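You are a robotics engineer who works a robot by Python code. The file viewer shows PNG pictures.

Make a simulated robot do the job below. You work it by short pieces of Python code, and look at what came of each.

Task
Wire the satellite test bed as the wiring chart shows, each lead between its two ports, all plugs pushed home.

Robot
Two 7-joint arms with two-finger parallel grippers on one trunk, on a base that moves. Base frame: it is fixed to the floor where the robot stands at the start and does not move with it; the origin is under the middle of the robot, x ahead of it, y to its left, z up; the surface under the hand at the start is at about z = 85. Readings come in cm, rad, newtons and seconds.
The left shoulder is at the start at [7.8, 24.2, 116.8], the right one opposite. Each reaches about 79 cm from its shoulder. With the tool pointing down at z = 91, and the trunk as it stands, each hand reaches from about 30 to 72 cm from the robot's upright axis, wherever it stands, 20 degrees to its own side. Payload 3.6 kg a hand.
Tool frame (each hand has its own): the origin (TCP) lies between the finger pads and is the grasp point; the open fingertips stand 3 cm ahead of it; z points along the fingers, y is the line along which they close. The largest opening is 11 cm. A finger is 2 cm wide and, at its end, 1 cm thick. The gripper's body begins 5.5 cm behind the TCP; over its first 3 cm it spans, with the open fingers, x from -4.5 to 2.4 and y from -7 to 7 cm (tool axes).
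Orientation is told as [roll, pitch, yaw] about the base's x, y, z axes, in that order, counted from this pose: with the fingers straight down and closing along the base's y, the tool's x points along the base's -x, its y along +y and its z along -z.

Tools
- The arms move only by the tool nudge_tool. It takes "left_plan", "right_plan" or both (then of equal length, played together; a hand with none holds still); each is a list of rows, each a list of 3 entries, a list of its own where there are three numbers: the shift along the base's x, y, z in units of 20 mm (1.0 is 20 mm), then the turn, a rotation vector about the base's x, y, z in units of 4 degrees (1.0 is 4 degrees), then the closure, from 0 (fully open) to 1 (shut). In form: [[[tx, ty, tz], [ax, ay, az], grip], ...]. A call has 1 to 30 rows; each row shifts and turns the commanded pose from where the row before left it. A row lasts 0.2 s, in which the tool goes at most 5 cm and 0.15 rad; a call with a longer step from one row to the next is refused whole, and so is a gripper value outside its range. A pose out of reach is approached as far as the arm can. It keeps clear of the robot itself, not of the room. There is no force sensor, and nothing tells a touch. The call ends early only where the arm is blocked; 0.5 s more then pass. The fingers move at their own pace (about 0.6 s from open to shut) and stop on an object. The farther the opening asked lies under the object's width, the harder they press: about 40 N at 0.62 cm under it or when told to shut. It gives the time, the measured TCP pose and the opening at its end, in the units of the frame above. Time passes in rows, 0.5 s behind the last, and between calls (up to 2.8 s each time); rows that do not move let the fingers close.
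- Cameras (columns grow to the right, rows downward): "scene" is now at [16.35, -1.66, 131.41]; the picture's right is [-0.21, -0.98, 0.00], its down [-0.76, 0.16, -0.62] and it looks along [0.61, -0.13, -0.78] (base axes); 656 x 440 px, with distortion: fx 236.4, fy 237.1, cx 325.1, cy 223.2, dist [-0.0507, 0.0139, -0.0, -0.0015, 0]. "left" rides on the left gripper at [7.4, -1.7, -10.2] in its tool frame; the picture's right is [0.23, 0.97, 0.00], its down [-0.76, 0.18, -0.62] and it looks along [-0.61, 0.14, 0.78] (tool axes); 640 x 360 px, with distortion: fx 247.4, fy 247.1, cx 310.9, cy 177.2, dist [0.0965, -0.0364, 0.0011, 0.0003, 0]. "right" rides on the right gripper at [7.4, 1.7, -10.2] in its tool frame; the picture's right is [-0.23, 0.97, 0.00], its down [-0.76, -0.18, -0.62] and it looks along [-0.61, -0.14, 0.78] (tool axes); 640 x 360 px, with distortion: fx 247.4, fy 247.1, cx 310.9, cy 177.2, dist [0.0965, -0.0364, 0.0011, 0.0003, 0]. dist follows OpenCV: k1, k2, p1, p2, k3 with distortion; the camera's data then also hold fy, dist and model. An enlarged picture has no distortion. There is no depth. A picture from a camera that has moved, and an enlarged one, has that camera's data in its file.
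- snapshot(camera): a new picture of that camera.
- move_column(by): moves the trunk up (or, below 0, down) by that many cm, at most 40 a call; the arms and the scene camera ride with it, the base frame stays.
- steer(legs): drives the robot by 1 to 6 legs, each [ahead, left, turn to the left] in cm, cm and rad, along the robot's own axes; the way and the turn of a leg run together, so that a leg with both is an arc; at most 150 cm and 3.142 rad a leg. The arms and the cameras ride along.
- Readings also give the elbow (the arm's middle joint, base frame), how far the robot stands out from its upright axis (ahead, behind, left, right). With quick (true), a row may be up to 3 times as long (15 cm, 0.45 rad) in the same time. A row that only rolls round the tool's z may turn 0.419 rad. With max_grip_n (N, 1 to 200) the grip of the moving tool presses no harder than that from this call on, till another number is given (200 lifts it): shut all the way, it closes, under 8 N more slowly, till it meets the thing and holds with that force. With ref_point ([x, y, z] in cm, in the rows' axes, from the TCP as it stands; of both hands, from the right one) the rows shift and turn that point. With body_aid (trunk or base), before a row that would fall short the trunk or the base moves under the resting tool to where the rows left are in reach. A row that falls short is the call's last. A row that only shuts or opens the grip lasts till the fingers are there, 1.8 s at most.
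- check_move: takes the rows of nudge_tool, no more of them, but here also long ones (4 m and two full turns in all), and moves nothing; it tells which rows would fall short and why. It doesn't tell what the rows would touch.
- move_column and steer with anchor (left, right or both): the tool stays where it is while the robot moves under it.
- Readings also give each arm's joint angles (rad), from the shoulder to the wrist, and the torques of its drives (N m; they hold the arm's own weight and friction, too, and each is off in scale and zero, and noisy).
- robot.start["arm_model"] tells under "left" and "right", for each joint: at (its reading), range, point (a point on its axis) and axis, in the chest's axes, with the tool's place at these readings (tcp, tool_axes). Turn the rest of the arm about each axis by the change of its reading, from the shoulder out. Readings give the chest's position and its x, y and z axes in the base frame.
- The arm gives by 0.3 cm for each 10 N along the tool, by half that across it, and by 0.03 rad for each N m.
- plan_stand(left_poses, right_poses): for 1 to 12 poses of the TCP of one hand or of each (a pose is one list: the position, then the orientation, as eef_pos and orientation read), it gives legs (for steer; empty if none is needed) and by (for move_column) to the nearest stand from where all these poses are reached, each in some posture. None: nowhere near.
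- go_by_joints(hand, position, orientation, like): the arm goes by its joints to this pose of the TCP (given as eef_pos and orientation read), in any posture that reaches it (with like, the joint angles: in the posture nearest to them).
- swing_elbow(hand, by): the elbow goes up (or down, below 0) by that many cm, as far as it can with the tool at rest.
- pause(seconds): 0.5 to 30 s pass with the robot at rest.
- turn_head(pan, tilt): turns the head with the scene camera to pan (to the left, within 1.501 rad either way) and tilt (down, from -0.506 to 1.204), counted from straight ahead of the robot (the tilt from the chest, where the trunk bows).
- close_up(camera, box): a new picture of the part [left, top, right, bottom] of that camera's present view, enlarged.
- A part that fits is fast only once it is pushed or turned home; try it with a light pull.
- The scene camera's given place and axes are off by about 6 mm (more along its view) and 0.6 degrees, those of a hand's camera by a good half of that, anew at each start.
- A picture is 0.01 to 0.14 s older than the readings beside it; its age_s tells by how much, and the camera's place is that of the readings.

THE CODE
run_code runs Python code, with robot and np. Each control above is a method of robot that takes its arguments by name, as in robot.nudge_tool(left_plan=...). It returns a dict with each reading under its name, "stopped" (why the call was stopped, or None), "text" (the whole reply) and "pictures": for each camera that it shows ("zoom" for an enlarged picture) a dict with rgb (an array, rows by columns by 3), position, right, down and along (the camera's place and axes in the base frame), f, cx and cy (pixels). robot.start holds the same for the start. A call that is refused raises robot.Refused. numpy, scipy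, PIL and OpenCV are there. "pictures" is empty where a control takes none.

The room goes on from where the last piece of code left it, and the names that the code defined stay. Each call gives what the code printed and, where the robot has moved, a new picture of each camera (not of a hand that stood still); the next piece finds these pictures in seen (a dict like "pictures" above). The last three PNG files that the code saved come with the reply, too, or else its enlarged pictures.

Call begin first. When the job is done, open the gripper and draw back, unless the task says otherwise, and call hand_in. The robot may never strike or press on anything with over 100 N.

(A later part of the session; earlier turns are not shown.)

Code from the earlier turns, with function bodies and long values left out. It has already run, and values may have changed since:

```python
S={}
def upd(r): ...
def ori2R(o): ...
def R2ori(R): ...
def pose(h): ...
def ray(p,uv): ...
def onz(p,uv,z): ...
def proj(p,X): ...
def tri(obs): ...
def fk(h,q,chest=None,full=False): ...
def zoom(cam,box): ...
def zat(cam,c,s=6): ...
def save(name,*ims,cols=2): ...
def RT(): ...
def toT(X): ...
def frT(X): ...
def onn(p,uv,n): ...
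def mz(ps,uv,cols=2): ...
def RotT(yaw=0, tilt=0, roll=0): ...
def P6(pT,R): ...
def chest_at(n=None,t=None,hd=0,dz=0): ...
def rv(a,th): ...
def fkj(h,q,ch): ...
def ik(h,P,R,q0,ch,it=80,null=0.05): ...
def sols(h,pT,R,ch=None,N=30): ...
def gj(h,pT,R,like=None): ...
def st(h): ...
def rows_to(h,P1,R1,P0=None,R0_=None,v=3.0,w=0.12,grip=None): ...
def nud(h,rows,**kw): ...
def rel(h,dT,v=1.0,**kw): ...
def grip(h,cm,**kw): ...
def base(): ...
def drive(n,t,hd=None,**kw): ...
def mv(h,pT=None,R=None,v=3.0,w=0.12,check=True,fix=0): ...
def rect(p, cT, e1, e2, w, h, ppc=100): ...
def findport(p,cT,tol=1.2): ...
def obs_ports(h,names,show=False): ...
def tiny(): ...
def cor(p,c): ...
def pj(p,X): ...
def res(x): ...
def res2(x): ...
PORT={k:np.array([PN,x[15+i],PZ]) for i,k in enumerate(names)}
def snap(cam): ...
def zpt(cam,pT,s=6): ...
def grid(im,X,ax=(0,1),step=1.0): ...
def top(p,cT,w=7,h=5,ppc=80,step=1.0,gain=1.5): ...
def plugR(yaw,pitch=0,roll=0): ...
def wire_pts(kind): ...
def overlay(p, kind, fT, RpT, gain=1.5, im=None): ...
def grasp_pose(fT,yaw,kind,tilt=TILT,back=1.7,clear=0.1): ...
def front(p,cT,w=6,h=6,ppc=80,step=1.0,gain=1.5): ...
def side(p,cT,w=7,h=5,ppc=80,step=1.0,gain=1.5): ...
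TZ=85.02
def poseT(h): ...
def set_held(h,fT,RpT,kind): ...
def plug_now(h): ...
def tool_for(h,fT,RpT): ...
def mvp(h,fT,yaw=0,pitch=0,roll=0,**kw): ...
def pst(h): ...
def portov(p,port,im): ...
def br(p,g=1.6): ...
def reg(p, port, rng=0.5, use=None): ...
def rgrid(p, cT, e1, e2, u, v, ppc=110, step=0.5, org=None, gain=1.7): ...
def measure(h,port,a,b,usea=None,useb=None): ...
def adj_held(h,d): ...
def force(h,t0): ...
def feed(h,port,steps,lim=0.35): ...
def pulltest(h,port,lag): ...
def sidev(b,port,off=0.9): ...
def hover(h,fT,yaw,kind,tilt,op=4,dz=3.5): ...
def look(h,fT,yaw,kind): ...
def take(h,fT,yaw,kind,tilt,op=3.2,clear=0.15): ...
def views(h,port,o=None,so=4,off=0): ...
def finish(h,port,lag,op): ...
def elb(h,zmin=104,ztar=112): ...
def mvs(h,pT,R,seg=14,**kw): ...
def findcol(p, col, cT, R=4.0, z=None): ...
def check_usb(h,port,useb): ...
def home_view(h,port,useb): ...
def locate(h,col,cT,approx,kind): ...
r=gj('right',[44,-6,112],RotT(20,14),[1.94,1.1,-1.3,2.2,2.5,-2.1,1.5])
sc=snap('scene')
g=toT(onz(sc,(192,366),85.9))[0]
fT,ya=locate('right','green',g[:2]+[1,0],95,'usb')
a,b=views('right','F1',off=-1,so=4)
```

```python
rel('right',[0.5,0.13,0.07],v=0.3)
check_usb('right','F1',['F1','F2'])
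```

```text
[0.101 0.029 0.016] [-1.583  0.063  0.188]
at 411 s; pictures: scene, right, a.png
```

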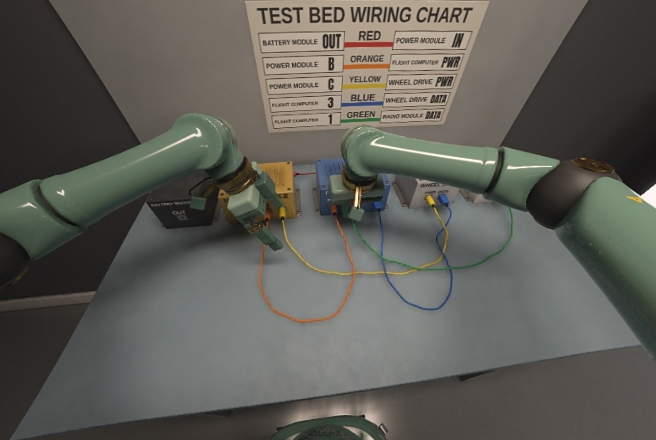

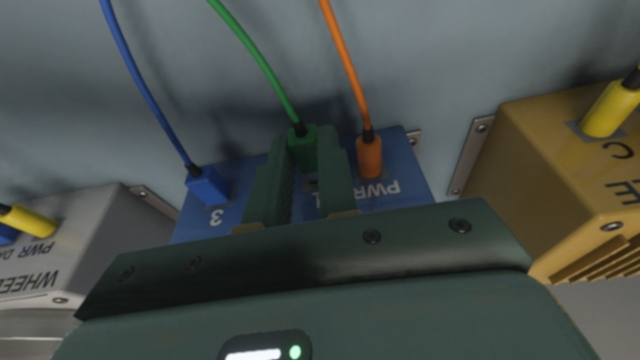

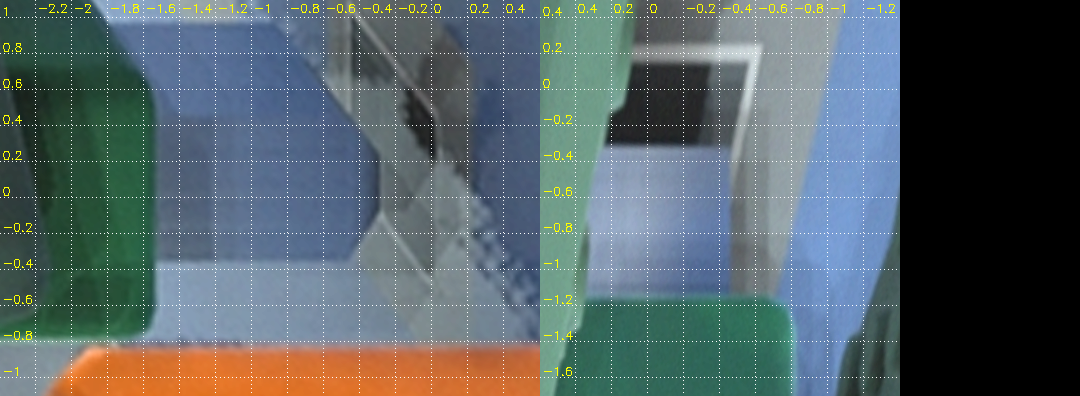

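```python
rel('right',[0.1,-0.04,-0.07],v=0.3)
feed('right','F1',[0.3,0.3,0.25,0.25,0.2,0.2,0.2,0.15,0.15,0.15],lim=0.7)
home_view('right','F1',['F1'])
```

```text
cmd 0.30 face [-1.188 -0.069  0.173] lag -0.08 ypr -0.1 0.1 0.2 F [ 1. -0. -2.] open 1.65
cmd 0.60 face [-1.009  0.06   0.148] lag 0.05 ypr -0.1 -0.1 0.2 F [ 2. -0.  1.] open 1.65
cmd 0.85 face [-0.935 -0.004 -0.012] lag 0.22 ypr 0.2 -0.3 0.1 F [ 3. -0.  0.] open 1.65
cmd 1.10 face [-0.64  -0.005  0.064] lag 0.18 ypr 0.1 -0.4 0.1 F [ 3. -0.  1.] open 1.65
cmd 1.30 face [-0.646  0.036  0.164] lag 0.38 ypr -0.1 -0.4 0.3 F [ 6. -1.  1.] open 1.65
cmd 1.50 face [-0.369  0.033 -0.001] lag 0.30 ypr -0.1 -0.5 0.3 F [ 8. -1.  1.] open 1.65
cmd 1.70 face [-0.112 -0.013  0.109] lag 0.25 ypr -0.1 -0.5 0.3 F [ 7. -0.  1.] open 1.65
cmd 1.85 face [0.032 0.043 0.124] lag 0.25 ypr -0.1 -0.4 0.3 F [ 7. -0.  0.] open 1.65
cmd 2.00 face [0.053 0.035 0.134] lag 0.38 ypr -0.1 -0.6 0.1 F [11.  0.  1.] open 1.65
cmd 2.15 face [0.051 0.037 0.129] lag 0.53 ypr 0.0 -0.7 0.2 F [14. -0.  1.] open 1.65
at 418 s; pictures: scene, right, a.png
```

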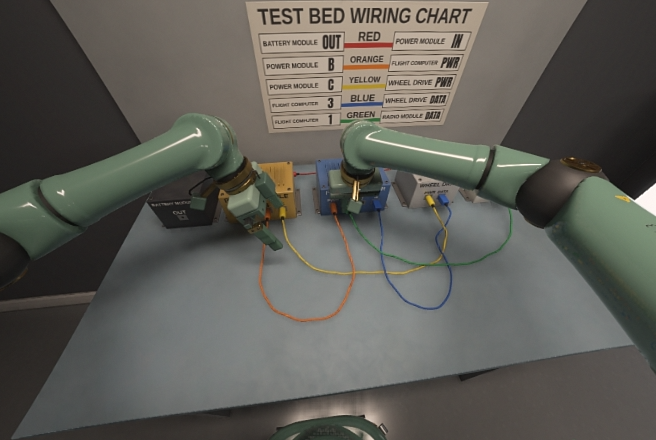

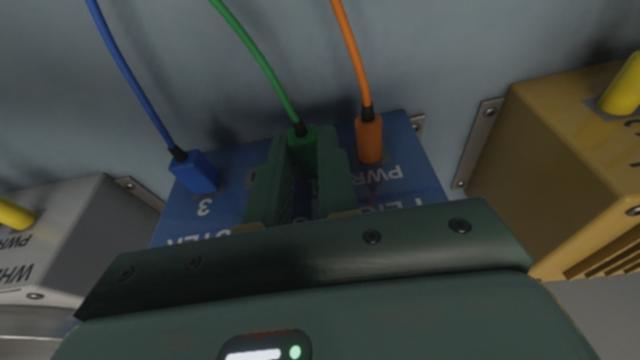

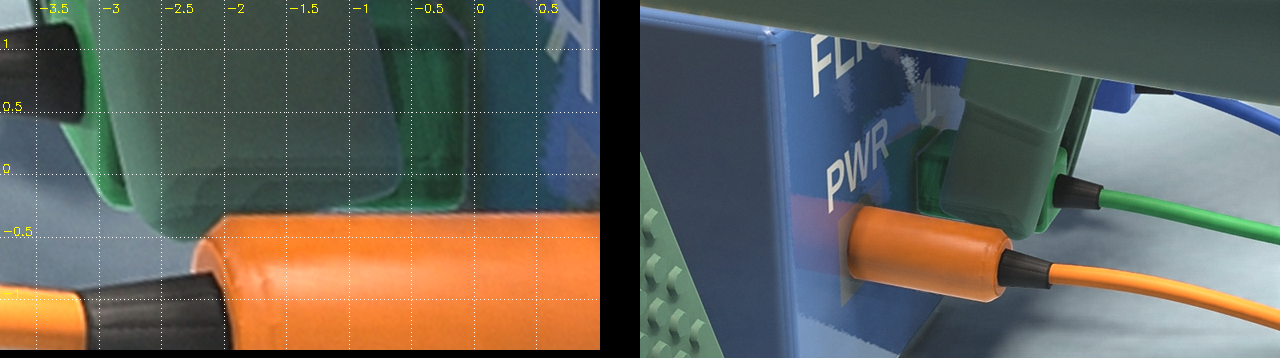

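```python
finish('right','F1',0.55,2.3)
mv('right',[55,26,104],RotT(0,14))
mvs('right',[42,5,112],RotT(10,14))
mvs('left',[54,50,110],RotT(-70,15))
for b_ in[(8,30,-30),(8,25,-45),(10,25,-45),(10,22,-60)]:
    print(b_)
    for pT,R in[([79,40,110],RotT(-90,-10)),([84,42,88],RotT(90,0)),([84,42,88],RotT(-90,0))]:
        print('  ',[(o[0].round(2),round(o[1],2),o[2].round(0)) for o in sols('left',pT,R,chest_at(*b_),N=14)[:2]])
```

```text
0.15 [0.059 0.024 0.134] [ 1. -1.  1.]
-0.70 [0.055 0.037 0.121] [-12.  -2.   1.]
-0.15 [0.052 0.04  0.118] [-16.  -3.  -0.]
0.50 [0.051 0.023 0.124] [-6. -2. -0.]
-0.33 [0.054 0.034 0.128] [-12.  -3.  -0.]
(8, 30, -30)
   [(array([ 2.02,  0.83, -1.71,  1.07,  2.45, -2.35,  0.04]), np.float64(0.41), array([ 56.,  54., 124.])), (array([ 1.88, -0.19,  1.44,  1.07, -1.06, -2.12, -1.25]), np.float64(0.22), array([ 52.,  29., 123.]))]
   [(array([ 1.59,  0.75, -1.74,  0.68, -1.9 ,  1.59, -1.6 ]), np.float64(0.64), array([ 57.,  51., 113.])), (array([ 1.46,  0.11,  1.36,  0.68, -0.64, -1.83,  1.9 ]), np.float64(0.51), array([ 56.,  38., 110.]))]
   [(array([ 1.58,  0.75, -1.72,  0.68, -1.92,  1.59,  1.54]), np.float64(0.64), array([ 57.,  51., 113.])), (array([ 1.25,  0.64, -0.63,  0.68,  1.5 , -1.99, -0.56]), np.float64(0.64), array([ 56.,  50., 107.]))]
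(8, 25, -45)
   [(array([ 1.9 ,  0.12,  1.39,  1.38, -1.17, -2.01, -1.66]), np.float64(0.52), array([ 56.,  20., 123.])), (array([2.  , 0.1 , 1.51, 1.38, 0.59, 1.86, 0.26]), np.float64(0.5), array([ 56.,  20., 126.]))]
   [(array([ 1.31,  1.36, -1.4 ,  1.04, -1.99,  1.57, -1.58]), np.float64(0.88), array([ 58.,  52., 114.])), (array([ 1.46,  0.36,  1.6 ,  1.04, -0.75, -1.81,  1.5 ]), np.float64(0.77), array([ 59.,  27., 110.]))]
   [(array([ 0.72,  1.24, -0.47,  1.04,  1.86, -1.85, -0.56]), np.float64(1.0), array([ 57.,  51., 109.])), (array([ 1.28,  1.36, -1.36,  1.04, -2.  ,  1.58,  1.56]), np.float64(0.86), array([ 58.,  52., 114.]))]
(10, 25, -45)
   [(array([ 1.89,  0.06,  1.38,  1.49, -1.17, -2.01, -1.72]), np.float64(0.47), array([ 57.,  18., 123.])), (array([ 0.  ,  2.19, -0.19,  1.49, -1.57,  1.69,  1.69]), np.float64(0.37), array([ 54.,  51., 134.]))]
   [(array([ 1.16,  1.43, -1.26,  1.19, -2.01,  1.56, -1.5 ]), np.float64(0.85), array([ 58.,  54., 114.])), (array([ 1.48,  0.3 ,  1.64,  1.19, -0.78, -1.8 ,  1.41]), np.float64(0.7), array([ 61.,  25., 110.]))]
   [(array([ 0.57,  1.33, -0.44,  1.19,  1.92, -1.78, -0.51]), np.float64(0.94), array([ 58.,  54., 110.])), (array([ 1.13,  1.43, -1.21,  1.19, -2.02,  1.57,  1.64]), np.float64(0.84), array([ 58.,  54., 114.]))]
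(10, 22, -60)
   [(array([ 1.92,  0.49,  1.3 ,  1.56, -1.19, -1.95, -1.98]), np.float64(0.89), array([ 62.,  14., 123.])), (array([ 0.62,  2.31, -0.97,  1.56, -1.53,  1.62,  1.54]), np.float64(0.26), array([ 52.,  46., 135.]))]
   [(array([ 1.45,  0.72,  1.8 ,  1.22, -0.84, -1.76,  1.19]), np.float64(0.77), array([ 64.,  21., 111.])), (array([ 0.36,  1.88, -1.22,  1.22, -1.  ,  1.  , -1.71]), np.float64(0.69), array([ 61.,  43., 124.]))]
   [(array([ 1.23,  0.69,  1.69,  1.22, -0.49, -1.99, -1.78]), np.float64(0.87), array([ 63.,  22., 107.])), (array([-0.44,  1.03,  0.99,  1.22,  1.76, -2.09, -0.6 ]), np.float64(0.71), array([ 56.,  47., 105.]))]
at 431 s; pictures: scene, right, left, a.png
```

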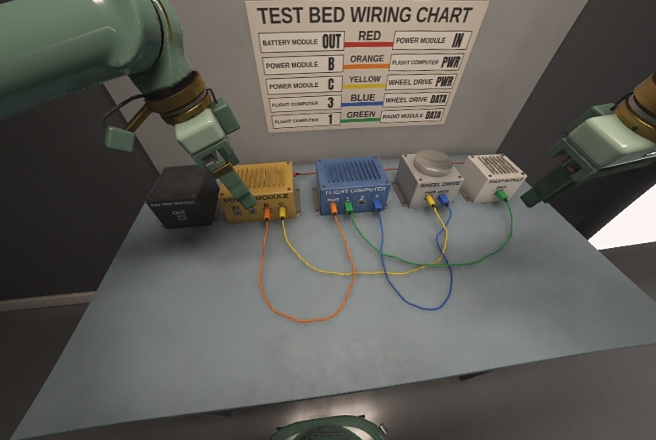

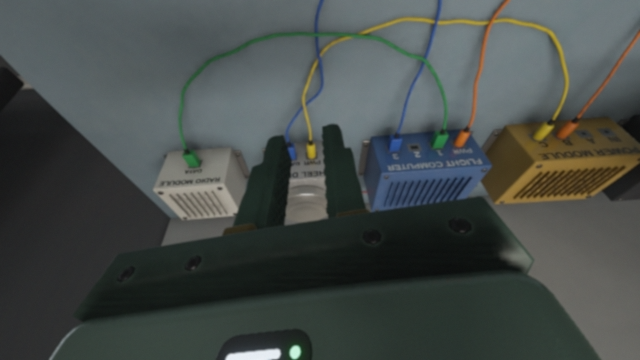

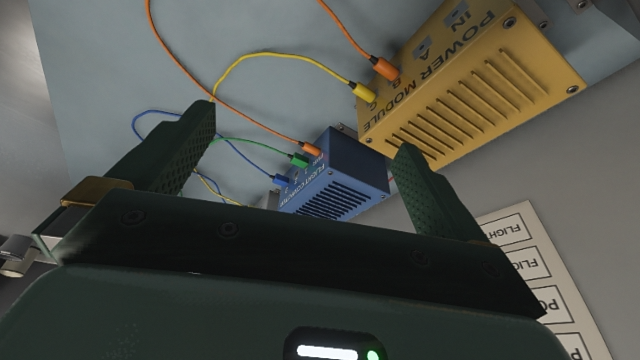

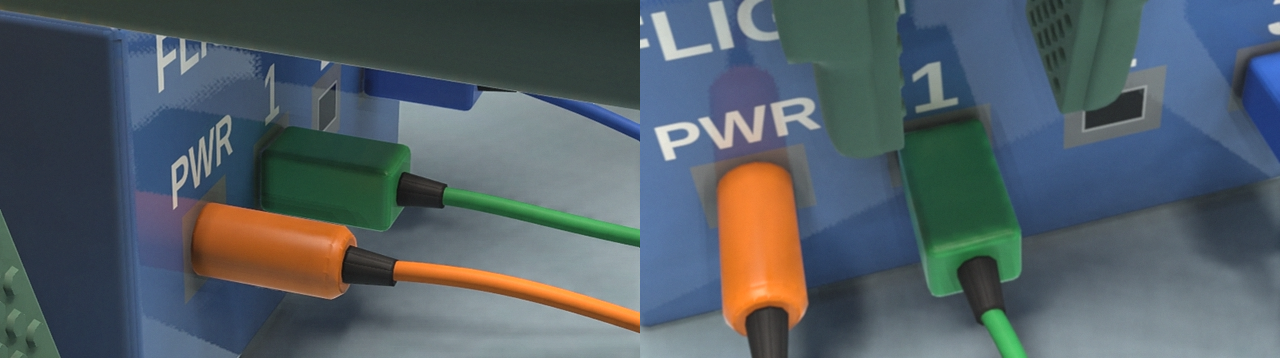

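```python
drive(8,30,-35);print(st('left'));print(st('right'))
mvs('left',[70,42,112],RotT(-90,0))
mvs('left',[78,42,110],RotT(-90,-8));print(st('left'))
q1=snap('left');q1z=zpt('left',[84,43,85.7],3)
save('b.png',top(q1,[82,36,85.3],w=40,h=18,ppc=22,step=2),top(q1z,[84,43,85.73],w=9,h=6,ppc=66))
```

```text
base [  8.58   29.907 -35.699] None
left T[ 54.586   8.969 109.89 ] yaw -105.4 tilt 14.8 roll 0.1 open 10.99 q[ 1.887  0.6   -1.429  1.747  2.332 -1.831  0.527] elbow [ 59.291  41.633 122.2  ]
right T[ 19.074 -20.725 112.2  ] yaw -25.3 tilt 14.0 roll 0.1 open 2.25 q[ 2.037  1.426 -1.395  2.248  2.499 -2.136  1.41 ] elbow [-11.836 -23.017 120.37 ]
left T[ 77.762  41.735 110.1  ] yaw -90.1 tilt -8.0 roll -0.1 open 10.99 q[ 1.983  1.112 -1.564  1.314  2.503 -2.498  0.206] elbow [ 56.502  57.879 121.25 ]
at 440 s; pictures: scene, right, left, b.png
```

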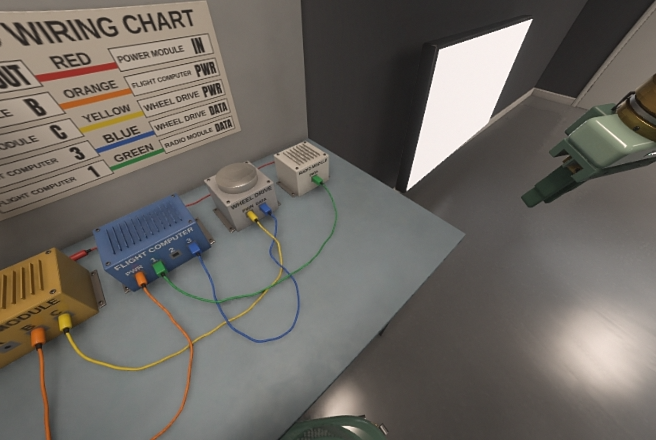

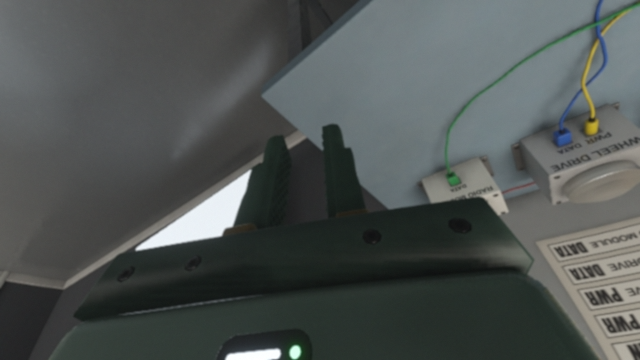

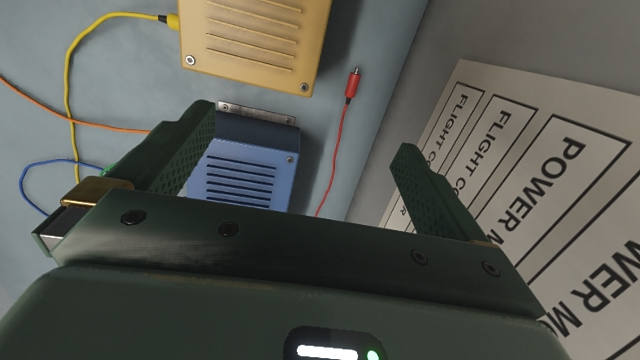

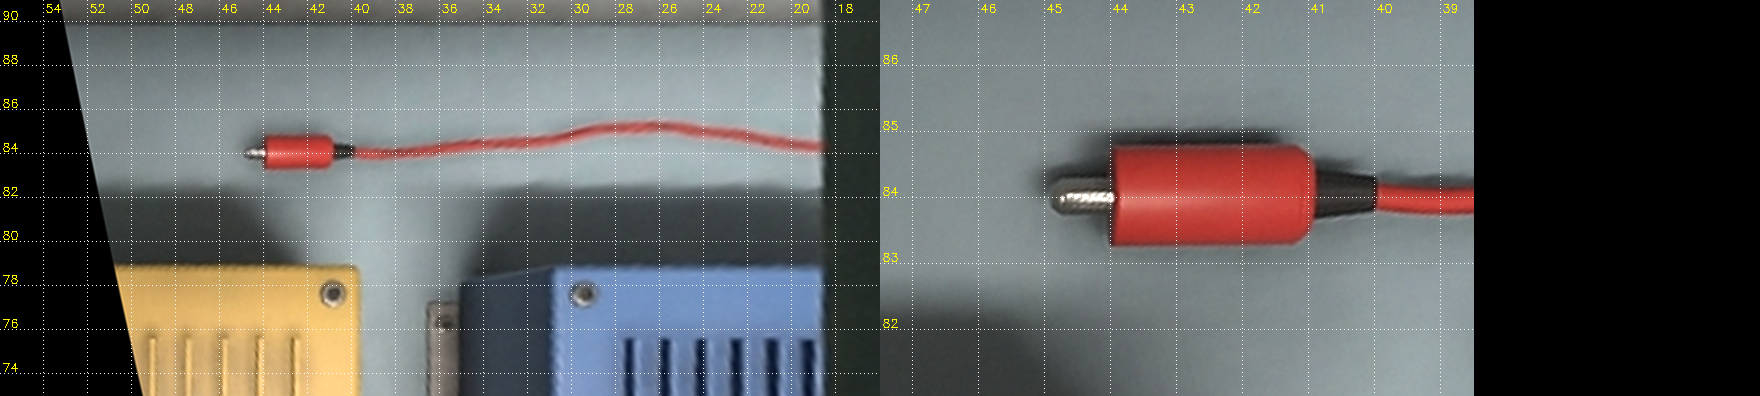

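```python
mvs('left',[66,45,114],RotT(-90,0))
r=upd(robot.turn_head(pan=-0.85,tilt=0.15))
sc=snap('scene');o=toT(sc['position']);print(o)
def toolview(p,h,plane,off=0,ppc=26):
    P,R=poseT(h)
    e1=R[:,1] if plane=='y' else R[:,0];nrm=R[:,0] if plane=='y' else R[:,1]
    im,X=rect(p,P+nrm*off-9.5*R[:,2],e1,R[:,2],24,27,ppc)
    return grid(np.clip(im*1.5,0,255).astype(np.uint8),(X-P)@R,ax=(2,1 if plane=='y' else 0),step=2)
tp=np.array([14,-30,o[2]-8]);d=tp-o;ya=np.degrees(np.arctan2(d[1],d[0]));print(ya,base())
mvs('right',tp,RotT(ya,0));print(st('right'))
g1=zpt('scene',tp+[0,0,9.5],2.5);t1=toolview(g1,'right','y',1.5)
mvs('right',tp,RotT(ya+90,0));print(st('right'))
g2=zpt('scene',tp+[0,0,9.5],2.5);t2=toolview(g2,'right','x',6)
save('a.png',t1,t2)
```

```text
[ 15.971  15.115 138.84 ]
-92.50161858187555 [  8.571  29.903 -35.584]
Traceback (most recent call last):
  File "code72", line 11, in <module>
    mvs('right',tp,RotT(ya,0));print(st('right'))
    ~~~^^^^^^^^^^^^^^^^^^^^^^^
  File "code38", line 9, in mvs
    elb(h);mv(h,P0+(pT-P0)*i/n,Rot.from_rotvec(a*i/n).as_matrix()@Rc,**kw)
           ~~^^^^^^^^^^^^^^^^^^^^^^^^^^^^^^^^^^^^^^^^^^^^^^^^^^^^^^^^^^^^^
  File "code11", line 7, in mv
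    if 'every row is in reach' not in c['text']: raise Exception('check: '+c['text'])
                                                 ^^^^^^^^^^^^^^^^^^^^^^^^^^^^^^^^^^^^
Exception: check: right hand would fall short: row 1, 2, 3, 4, 5 (row 1: joint 1, 5 at its end (1 is at the shoulder); short by 2.1 cm and 0.105 rad; another posture of the arm reaches the last pose; with body_aid the robot looks for a place from which the rows are in reach)
at 444 s; pictures: scene, right, left
```

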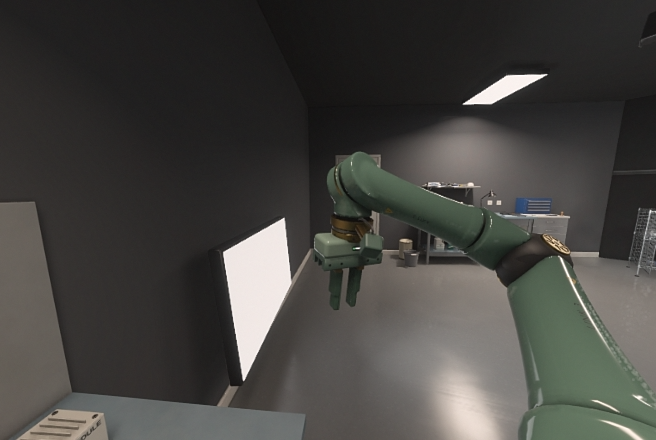

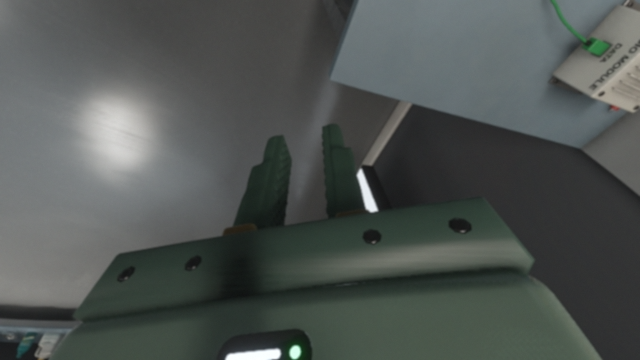

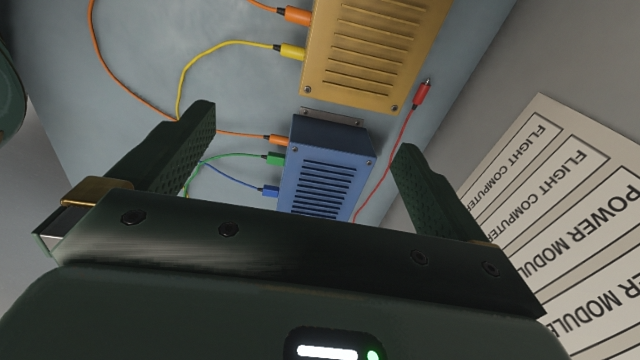

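```python
print(st('right'))
tp=poseT('right')[0]+[0,0,-3];d=tp-o;ya=np.degrees(np.arctan2(d[1],d[0]));print(ya)
mvs('right',tp,RotT(ya,10));print(st('right'))
g1=zpt('scene',tp+[0,0,9.5],2.5);t1=toolview(g1,'right','y',1.5)
mvs('right',tp,RotT(ya+90,0,-10));print(st('right'))
g2=zpt('scene',tp+[0,0,9.5],2.5);t2=toolview(g2,'right','x',5)
save('a.png',t1,t2)
```

```text
right T[ 16.56 -25.43 121.48] yaw -58.9 tilt 7.2 roll 2.1 open 2.25 q[ 2.936  1.244 -2.213  1.89   2.862 -2.368  1.894] elbow [-11.401 -21.099 128.33 ]
-89.16792297955665
right T[ 16.498 -25.595 118.47 ] yaw -89.3 tilt 9.8 roll 0.1 open 2.25 q[ 2.817  1.26  -2.155  1.984  2.777 -2.409  2.506] elbow [-10.735 -21.907 127.23 ]
right T[ 16.43  -25.483 118.66 ] yaw 0.8 tilt 0.1 roll -10.1 open 2.25 q[ 2.611  1.283 -1.895  1.981  2.871 -2.576  1.089] elbow [-10.197 -22.929 125.58 ]
at 450 s; pictures: scene, right, a.png
```

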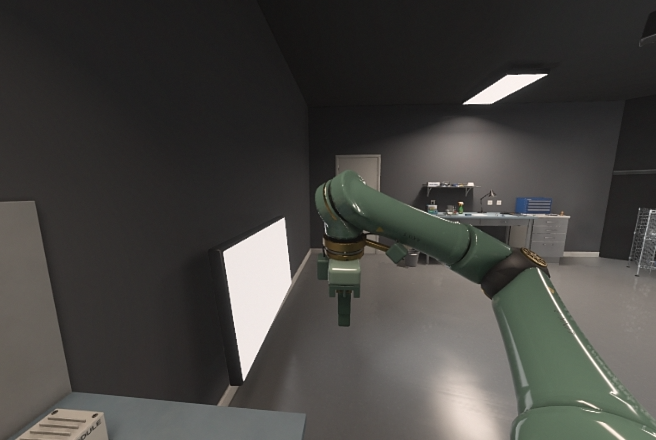

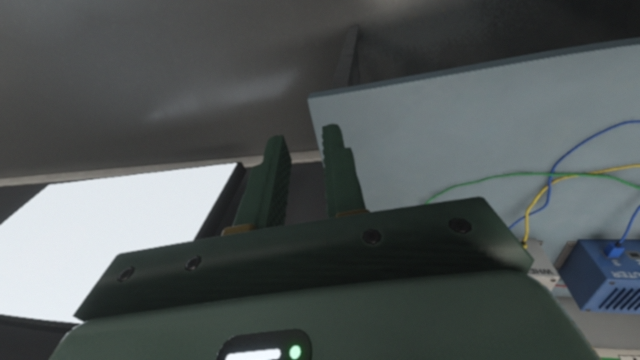

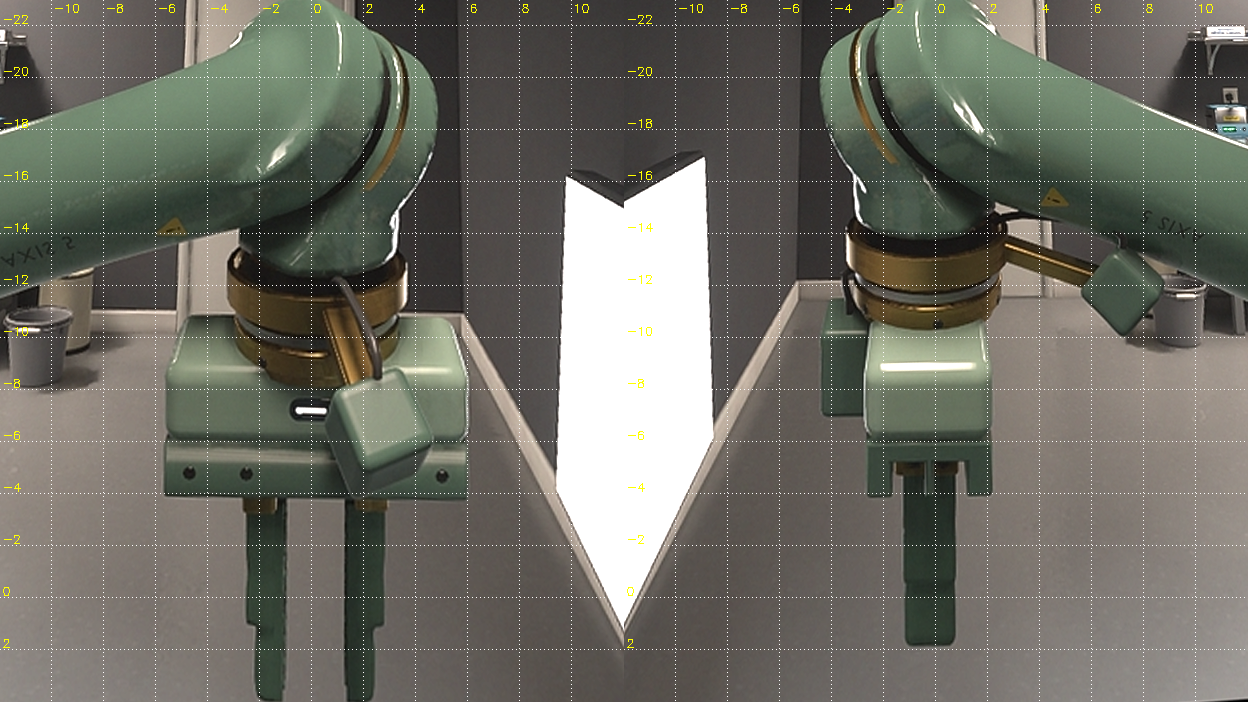

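```python
mvs('right',[16,-22,112],RotT(-30,14))
q2=snap('left')
P,R=poseT('left')
for uv in[(63,265),(105,189),(503,246),(546,316)]:
    v=R.T@toT(ray(q2,uv)[0]);o_=R.T@(toT(q2['position'])-P);print('rail',o_+v*(2.4-o_[0])/v[0])
for nm,u1,u2 in[('chart',(460,59),(539,93)),('pow rear corner',(311,97),(399,115)),('fc rear corner',(299,153),(378,157)),('pow front corner',(181,69),(299,99)),('red tip',(357,66),(429,79))]:
    X,e=tri([(q1,u1),(q2,u2)]);print(nm,toT(X),e)
print(toT(onz(q2,[(430,165),(450,140),(500,50)],TZ)))
q2z=zpt('left',[82,38,90],1.8)
save('a.png',top(q2z,[80,39,94.4],w=16,h=12,ppc=40),top(q1,[80,39,94.4],w=16,h=12,ppc=40))
```

```text
rail [ 2.4   -4.934 -7.507]
rail [ 2.4   -5.423 -5.542]
rail [ 2.4    5.551 -5.365]
rail [ 2.4    5.33  -7.351]
chart [90.056 47.958 97.046] [array([-1.5,  1.2]), array([ 1.5, -0.8])]
pow rear corner [78.282 41.737 94.282] [array([-0.2,  0.3]), array([ 0.2, -0.3])]
fc rear corner [78.306 34.963 93.952] [array([ 0., -0.]), array([-0.,  0.])]
pow front corner [65.572 41.524 94.963] [array([-0.8,  1.7]), array([ 0.7, -1.4])]
red tip [83.786 44.805 86.119] [array([-0.7,  0.9]), array([ 0.8, -0.8])]
[[92.493 30.07  85.02 ]
 [93.065 35.717 85.02 ]
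 [91.635 49.791 85.02 ]]
at 452 s; pictures: scene, right, a.png
```

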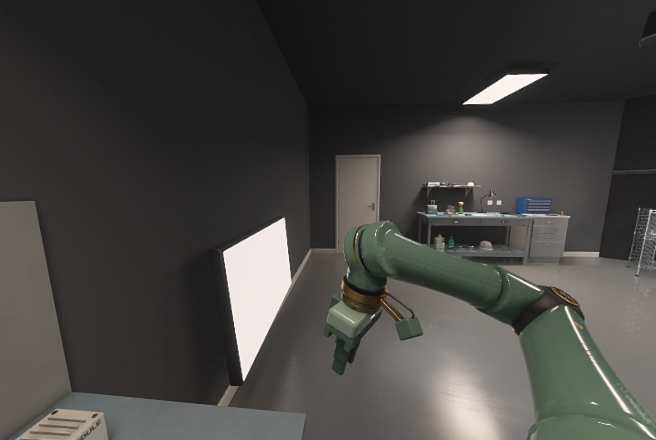

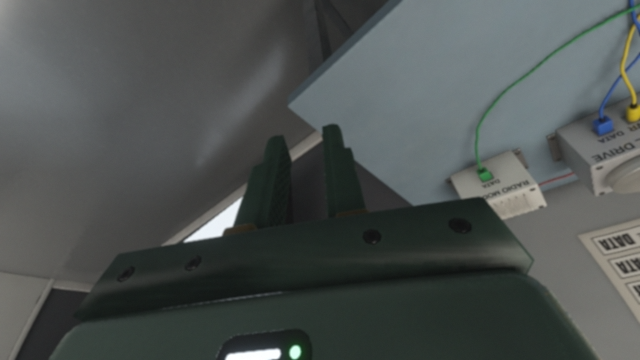

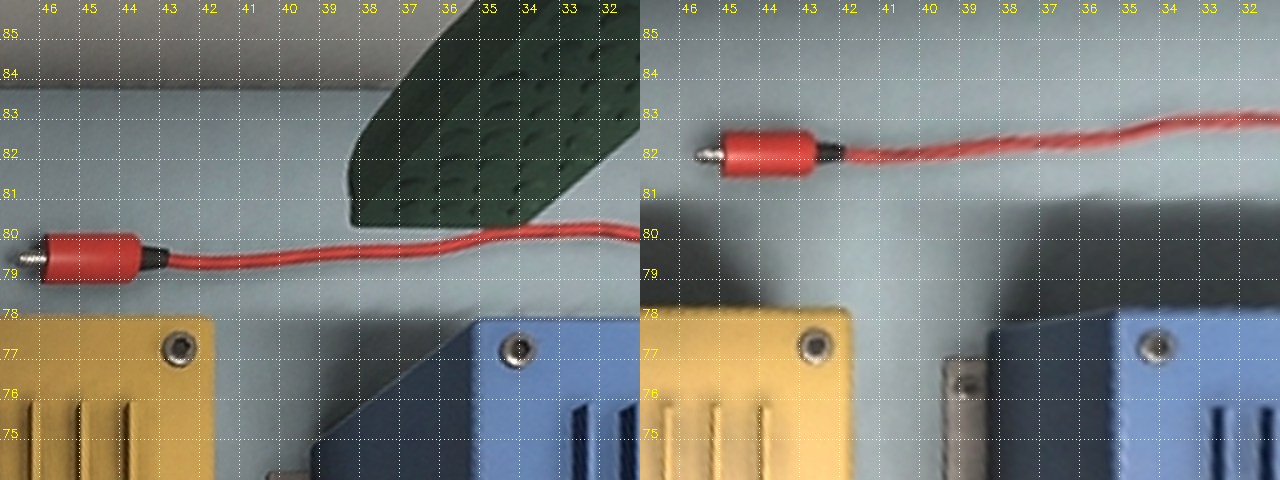

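```python
r=upd(robot.turn_head(pan=0.55,tilt=0.7))
RR=RotT(-89.5,-20,3)
def redpose(n,t):
    tip=np.array([n+0.03,t,TZ+0.15+0.34+0.1]);return tip-3*toT(RR[:,2])
gp=redpose(84.03,41.95);print(gp,toT(RR[:,2]),toT(RR[:,1]))
print(sols('left',gp,RR,N=16)[:3])
grip('left',3.0)
mvs('left',gp+[-5,0,22],RR);print(st('left'))
print(robot.check_move(left_plan=rows_to('left',frT(gp+[-0.5,0,8]),RR,v=4.5)+rows_to('left',frT(gp),RR,frT(gp+[-0.5,0,8]),RR,v=2))['text'])
mv('left',gp+[-1.0,0,12],RR,v=2)
mv('left',gp+[-0.4,0,5],RR,v=1.5);print(st('left'))
w=look('left',[84.03,43.98,85.74],90.5,'bar')
```

```text
[83.921 40.923 88.425] [ 0.046  0.342 -0.938] [0.999 0.009 0.052]
[(array([ 1.313,  0.8  , -1.098,  0.873,  1.637, -2.07 , -0.23 ]), np.float64(0.7926437111118472), array([ 58.243,  49.117, 108.894])), (array([ 1.667,  0.816, -1.913,  0.874, -2.184,  1.722,  1.778]), np.float64(0.6523554031504057), array([ 59.338,  48.683, 114.784])), (array([ 1.259,  0.078,  0.961,  0.873, -0.504, -1.947, -1.078]), np.float64(0.47957869050328994), array([ 54.191,  32.657, 104.714]))]
left T[ 78.849  40.927 110.39 ] yaw -89.3 tilt -20.1 roll 3.1 open 3.03 q[ 2.059  0.995 -1.754  1.264  2.457 -2.546  0.278] elbow [ 57.693  54.444 123.69 ]
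every row is in reach
left T[83.621 40.991 93.5  ] yaw -89.3 tilt -20.2 roll 3.0 open 3.03 q[ 1.62   0.899 -1.567  0.998  1.948 -2.042 -0.145] elbow [ 59.232  51.216 114.3  ]
at 459 s; pictures: scene, left, b.png
```

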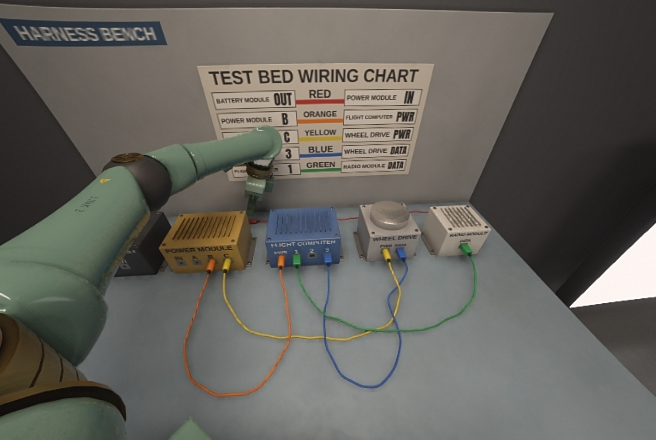

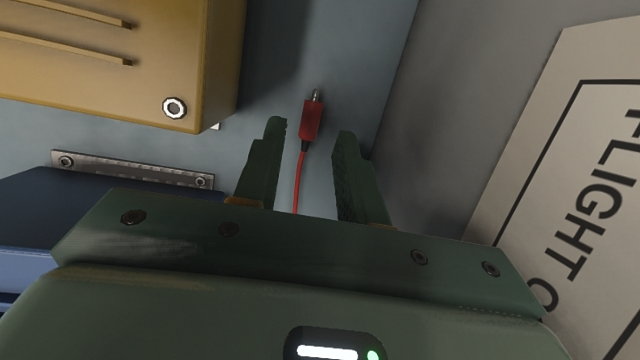

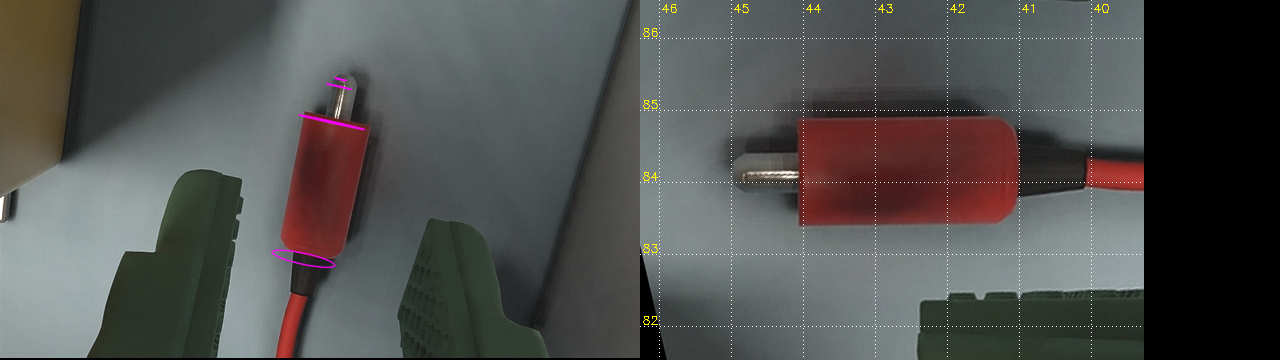

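```python
gp=redpose(84.12,42.05)
t0=np.array(S['left_joint torques'])
ok=True
for dz in(3,2,1.2,0.6,0):
    d=gp+[0,0,dz]-poseT('left')[0]
    if dz<3: d[:2]*=0.5
    rel('left',d,v=0.5);e=poseT('left')[0]-(gp+[0,0,dz]);print(dz,e,force('left',t0).round(0))
    if np.linalg.norm(e)>0.35: ok=False;break
if ok:
    grip('left',0);upd(robot.pause(seconds=0.5));print(st('left'))
save('a.png',br(zpt('left',[84.1,42.5,85.7],3)),br(zpt('scene',[82,39,93],5)))
```

```text
3 [-0.126 -0.096 -0.095] [ 4. -1. -3.]
2 [-0.053 -0.088  0.175] [1. 0. 1.]
1.2 [-0.08   0.031 -0.065] [ 3. -1. -1.]
0.6 [0.139 0.207 0.055] [ 4. -1. -1.]
0 [ 0.069 -0.254  0.005] [-7.  2.  5.]
left T[84.155 40.929 88.49 ] yaw -89.3 tilt -19.9 roll 3.0 open 1.35 q[ 1.515  0.84  -1.548  0.878  1.85  -1.887 -0.258] elbow [ 59.038  49.159 112.22 ]
at 464 s; pictures: scene, left, a.png
```

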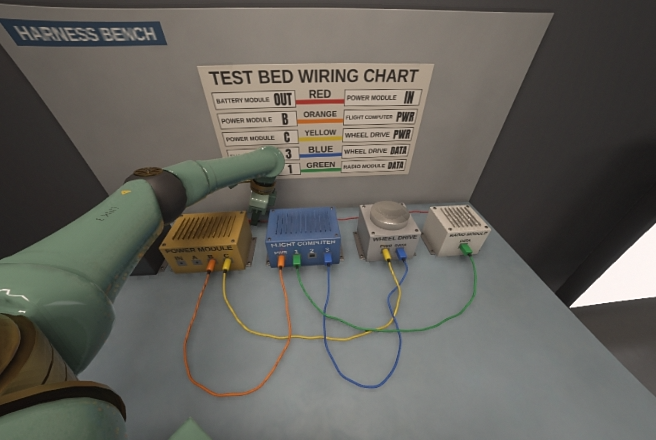

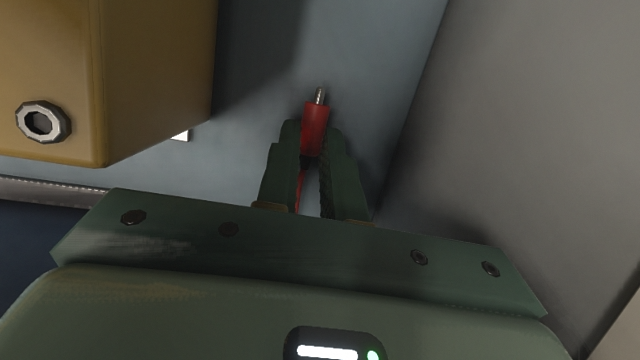

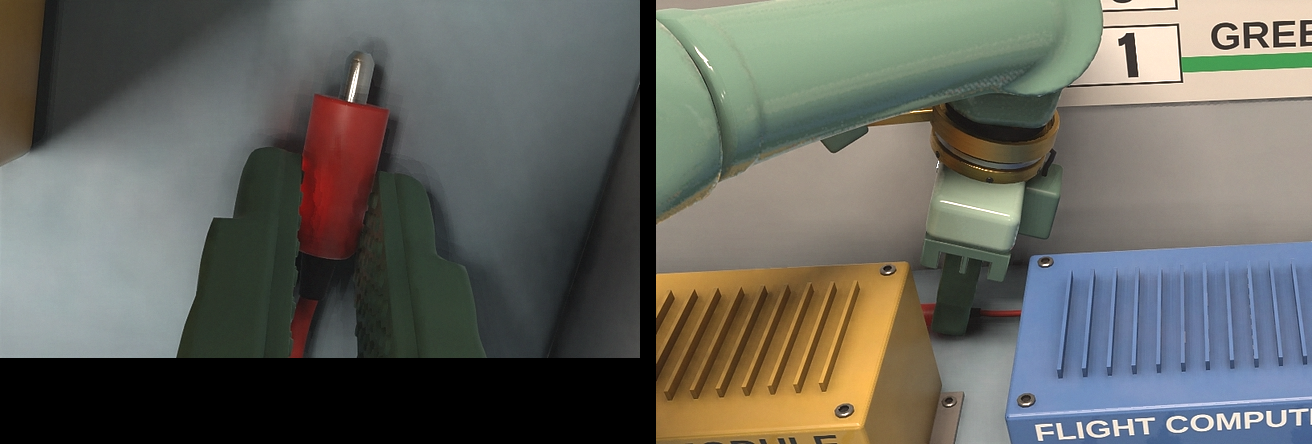

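```python
set_held('left',[84.2,44.07,85.74],plugR(90.7),'bar')
rel('left',[-0.2,0,4],v=1.0);print(st('left'))
rel('left',[-1.0,0,6],v=1.5)
mv('left',[81,44,118],RR,v=2);print(st('left'))
save('a.png',br(zpt('left',plug_now('left')[0]+[0,-1.5,0],3)))
r=upd(robot.turn_head(pan=0.55,tilt=0.55))
```

```text
left T[83.803 41.076 92.32 ] yaw -89.2 tilt -19.9 roll 3.0 open 1.35 q[ 1.585  0.89  -1.538  0.97   1.915 -2.014 -0.176] elbow [ 58.907  50.64  113.73 ]
left T[ 81.165  43.821 117.96 ] yaw -89.2 tilt -19.9 roll 3.0 open 1.35 q[ 2.32   0.888 -1.983  0.99   2.597 -2.621  0.101] elbow [ 56.483  52.705 128.09 ]
at 471 s; pictures: scene, left, a.png
```

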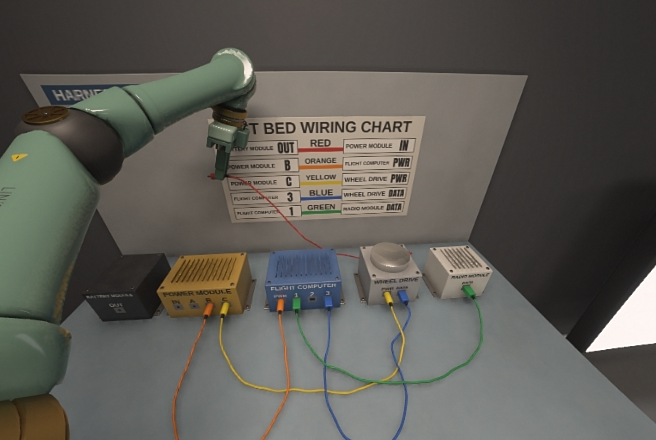

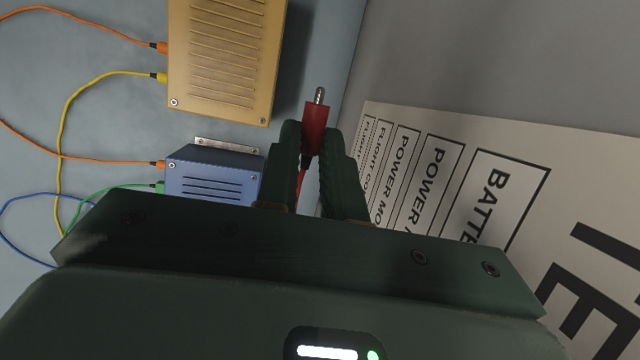

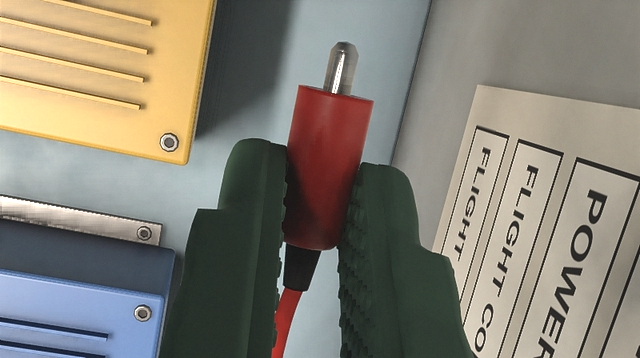

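```python
r=upd(robot.move_column(by=14));print(r['stopped'],st('left'))
s1_=snap('scene')
r=upd(robot.move_column(by=12));print(r['stopped'],st('left'),S['trunk travel left (down, up)'],S['chest position'])
r=upd(robot.turn_head(pan=0.55,tilt=0.7))
save('a.png',s1_)
```

```text
None left T[ 81.098  43.772 131.64 ] yaw -89.8 tilt -20.0 roll 3.3 open 1.35 q[ 2.094  0.737 -1.868  0.693  2.464 -2.578 -0.079] elbow [ 54.735  49.19  141.68 ]
None left T[ 81.111  43.767 143.74 ] yaw -89.7 tilt -20.0 roll 3.1 open 1.35 q[ 1.906  0.627 -1.466  0.461  2.187 -2.69  -0.127] elbow [ 54.277  46.192 152.13 ] [-54.6, 21.7] [19.09, 23.89, 143.05]
at 477 s; pictures: scene, right, left, a.png
```

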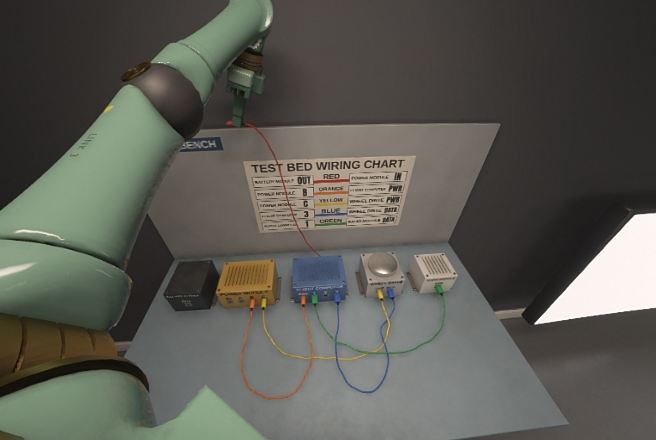

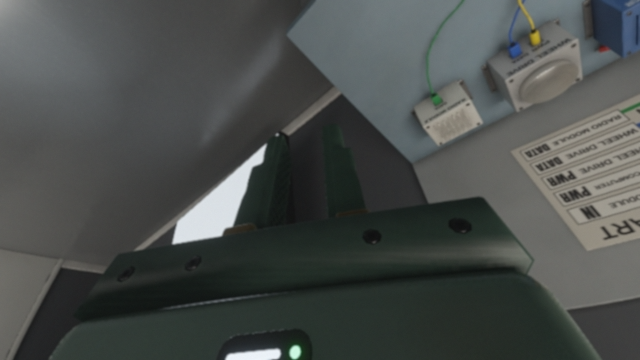

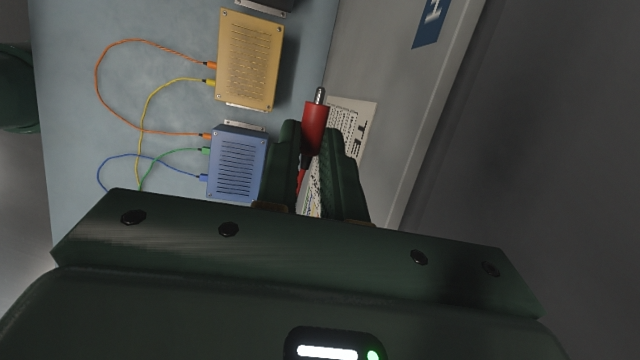

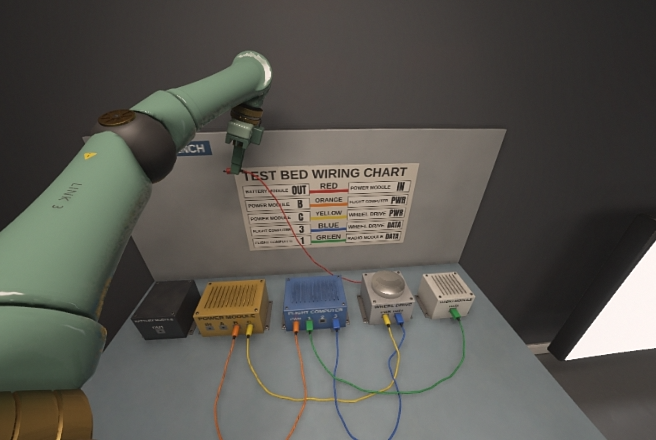

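```python
mv('left',[80.5,43,145.5],RotT(-90,-20,25),v=1.5,w=0.08);print(st('left'))
r=upd(robot.move_column(by=8));print(r['stopped'],st('left'))
s1_=snap('scene')
r=upd(robot.move_column(by=12.5));print(r['stopped'],st('left'),S['trunk travel left (down, up)'])
r=upd(robot.pause(seconds=3))
r=upd(robot.turn_head(pan=0.65,tilt=0.75))
save('a.png',s1_,zpt('scene',[81,38,100],3))
```

```text
left T[ 80.519  43.049 145.69 ] yaw -89.7 tilt -19.9 roll 24.7 open 1.35 q[ 1.965  0.915 -1.571  1.155  2.016 -2.429  0.115] elbow [ 53.505  55.04  151.48 ]
None left T[ 80.486  43.078 153.54 ] yaw -89.8 tilt -19.8 roll 24.7 open 1.35 q[ 1.909  0.895 -1.485  1.122  1.995 -2.473  0.119] elbow [ 53.741  54.726 158.62 ]
None left T[ 80.511  43.229 166.23 ] yaw -89.8 tilt -19.8 roll 24.7 open 1.35 q[ 1.869  0.89  -1.424  1.117  1.979 -2.506  0.129] elbow [ 53.756  54.559 170.3  ] [-75.1, 1.2]
at 488 s; pictures: scene, right, left, a.png
```

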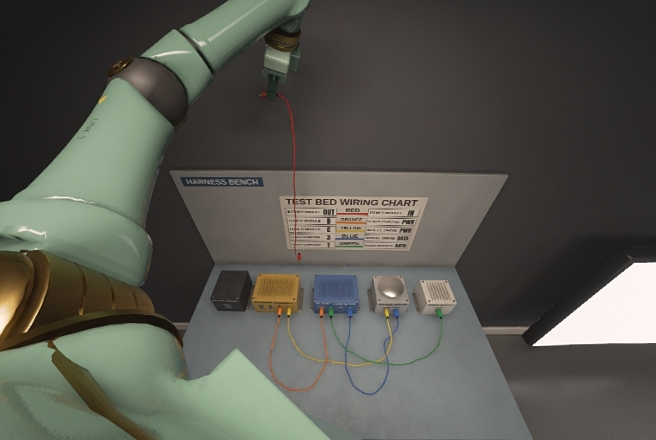

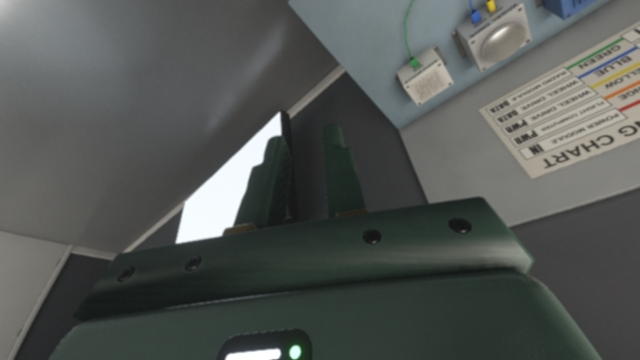

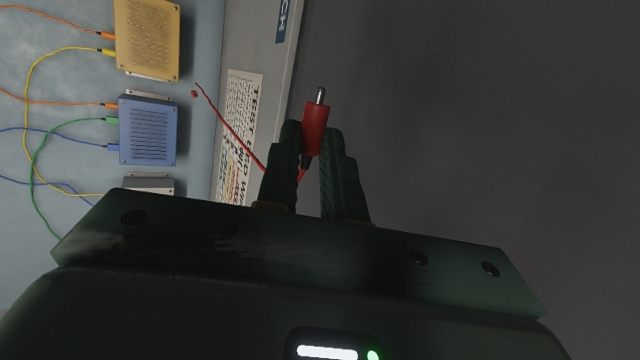

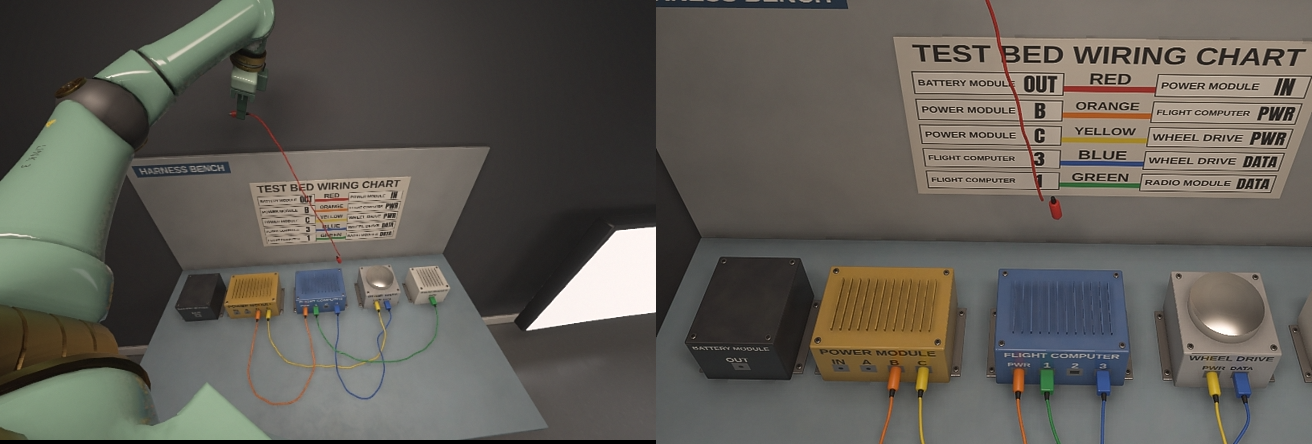

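```python
ims=[]
for k in range(4):
    upd(robot.pause(seconds=[8,8,0.5,0.5][k]));ims.append(zpt('scene',[81,38,100],5))
save('a.png',*ims)
```

```text
at 511 s; pictures: scene, a.png
```

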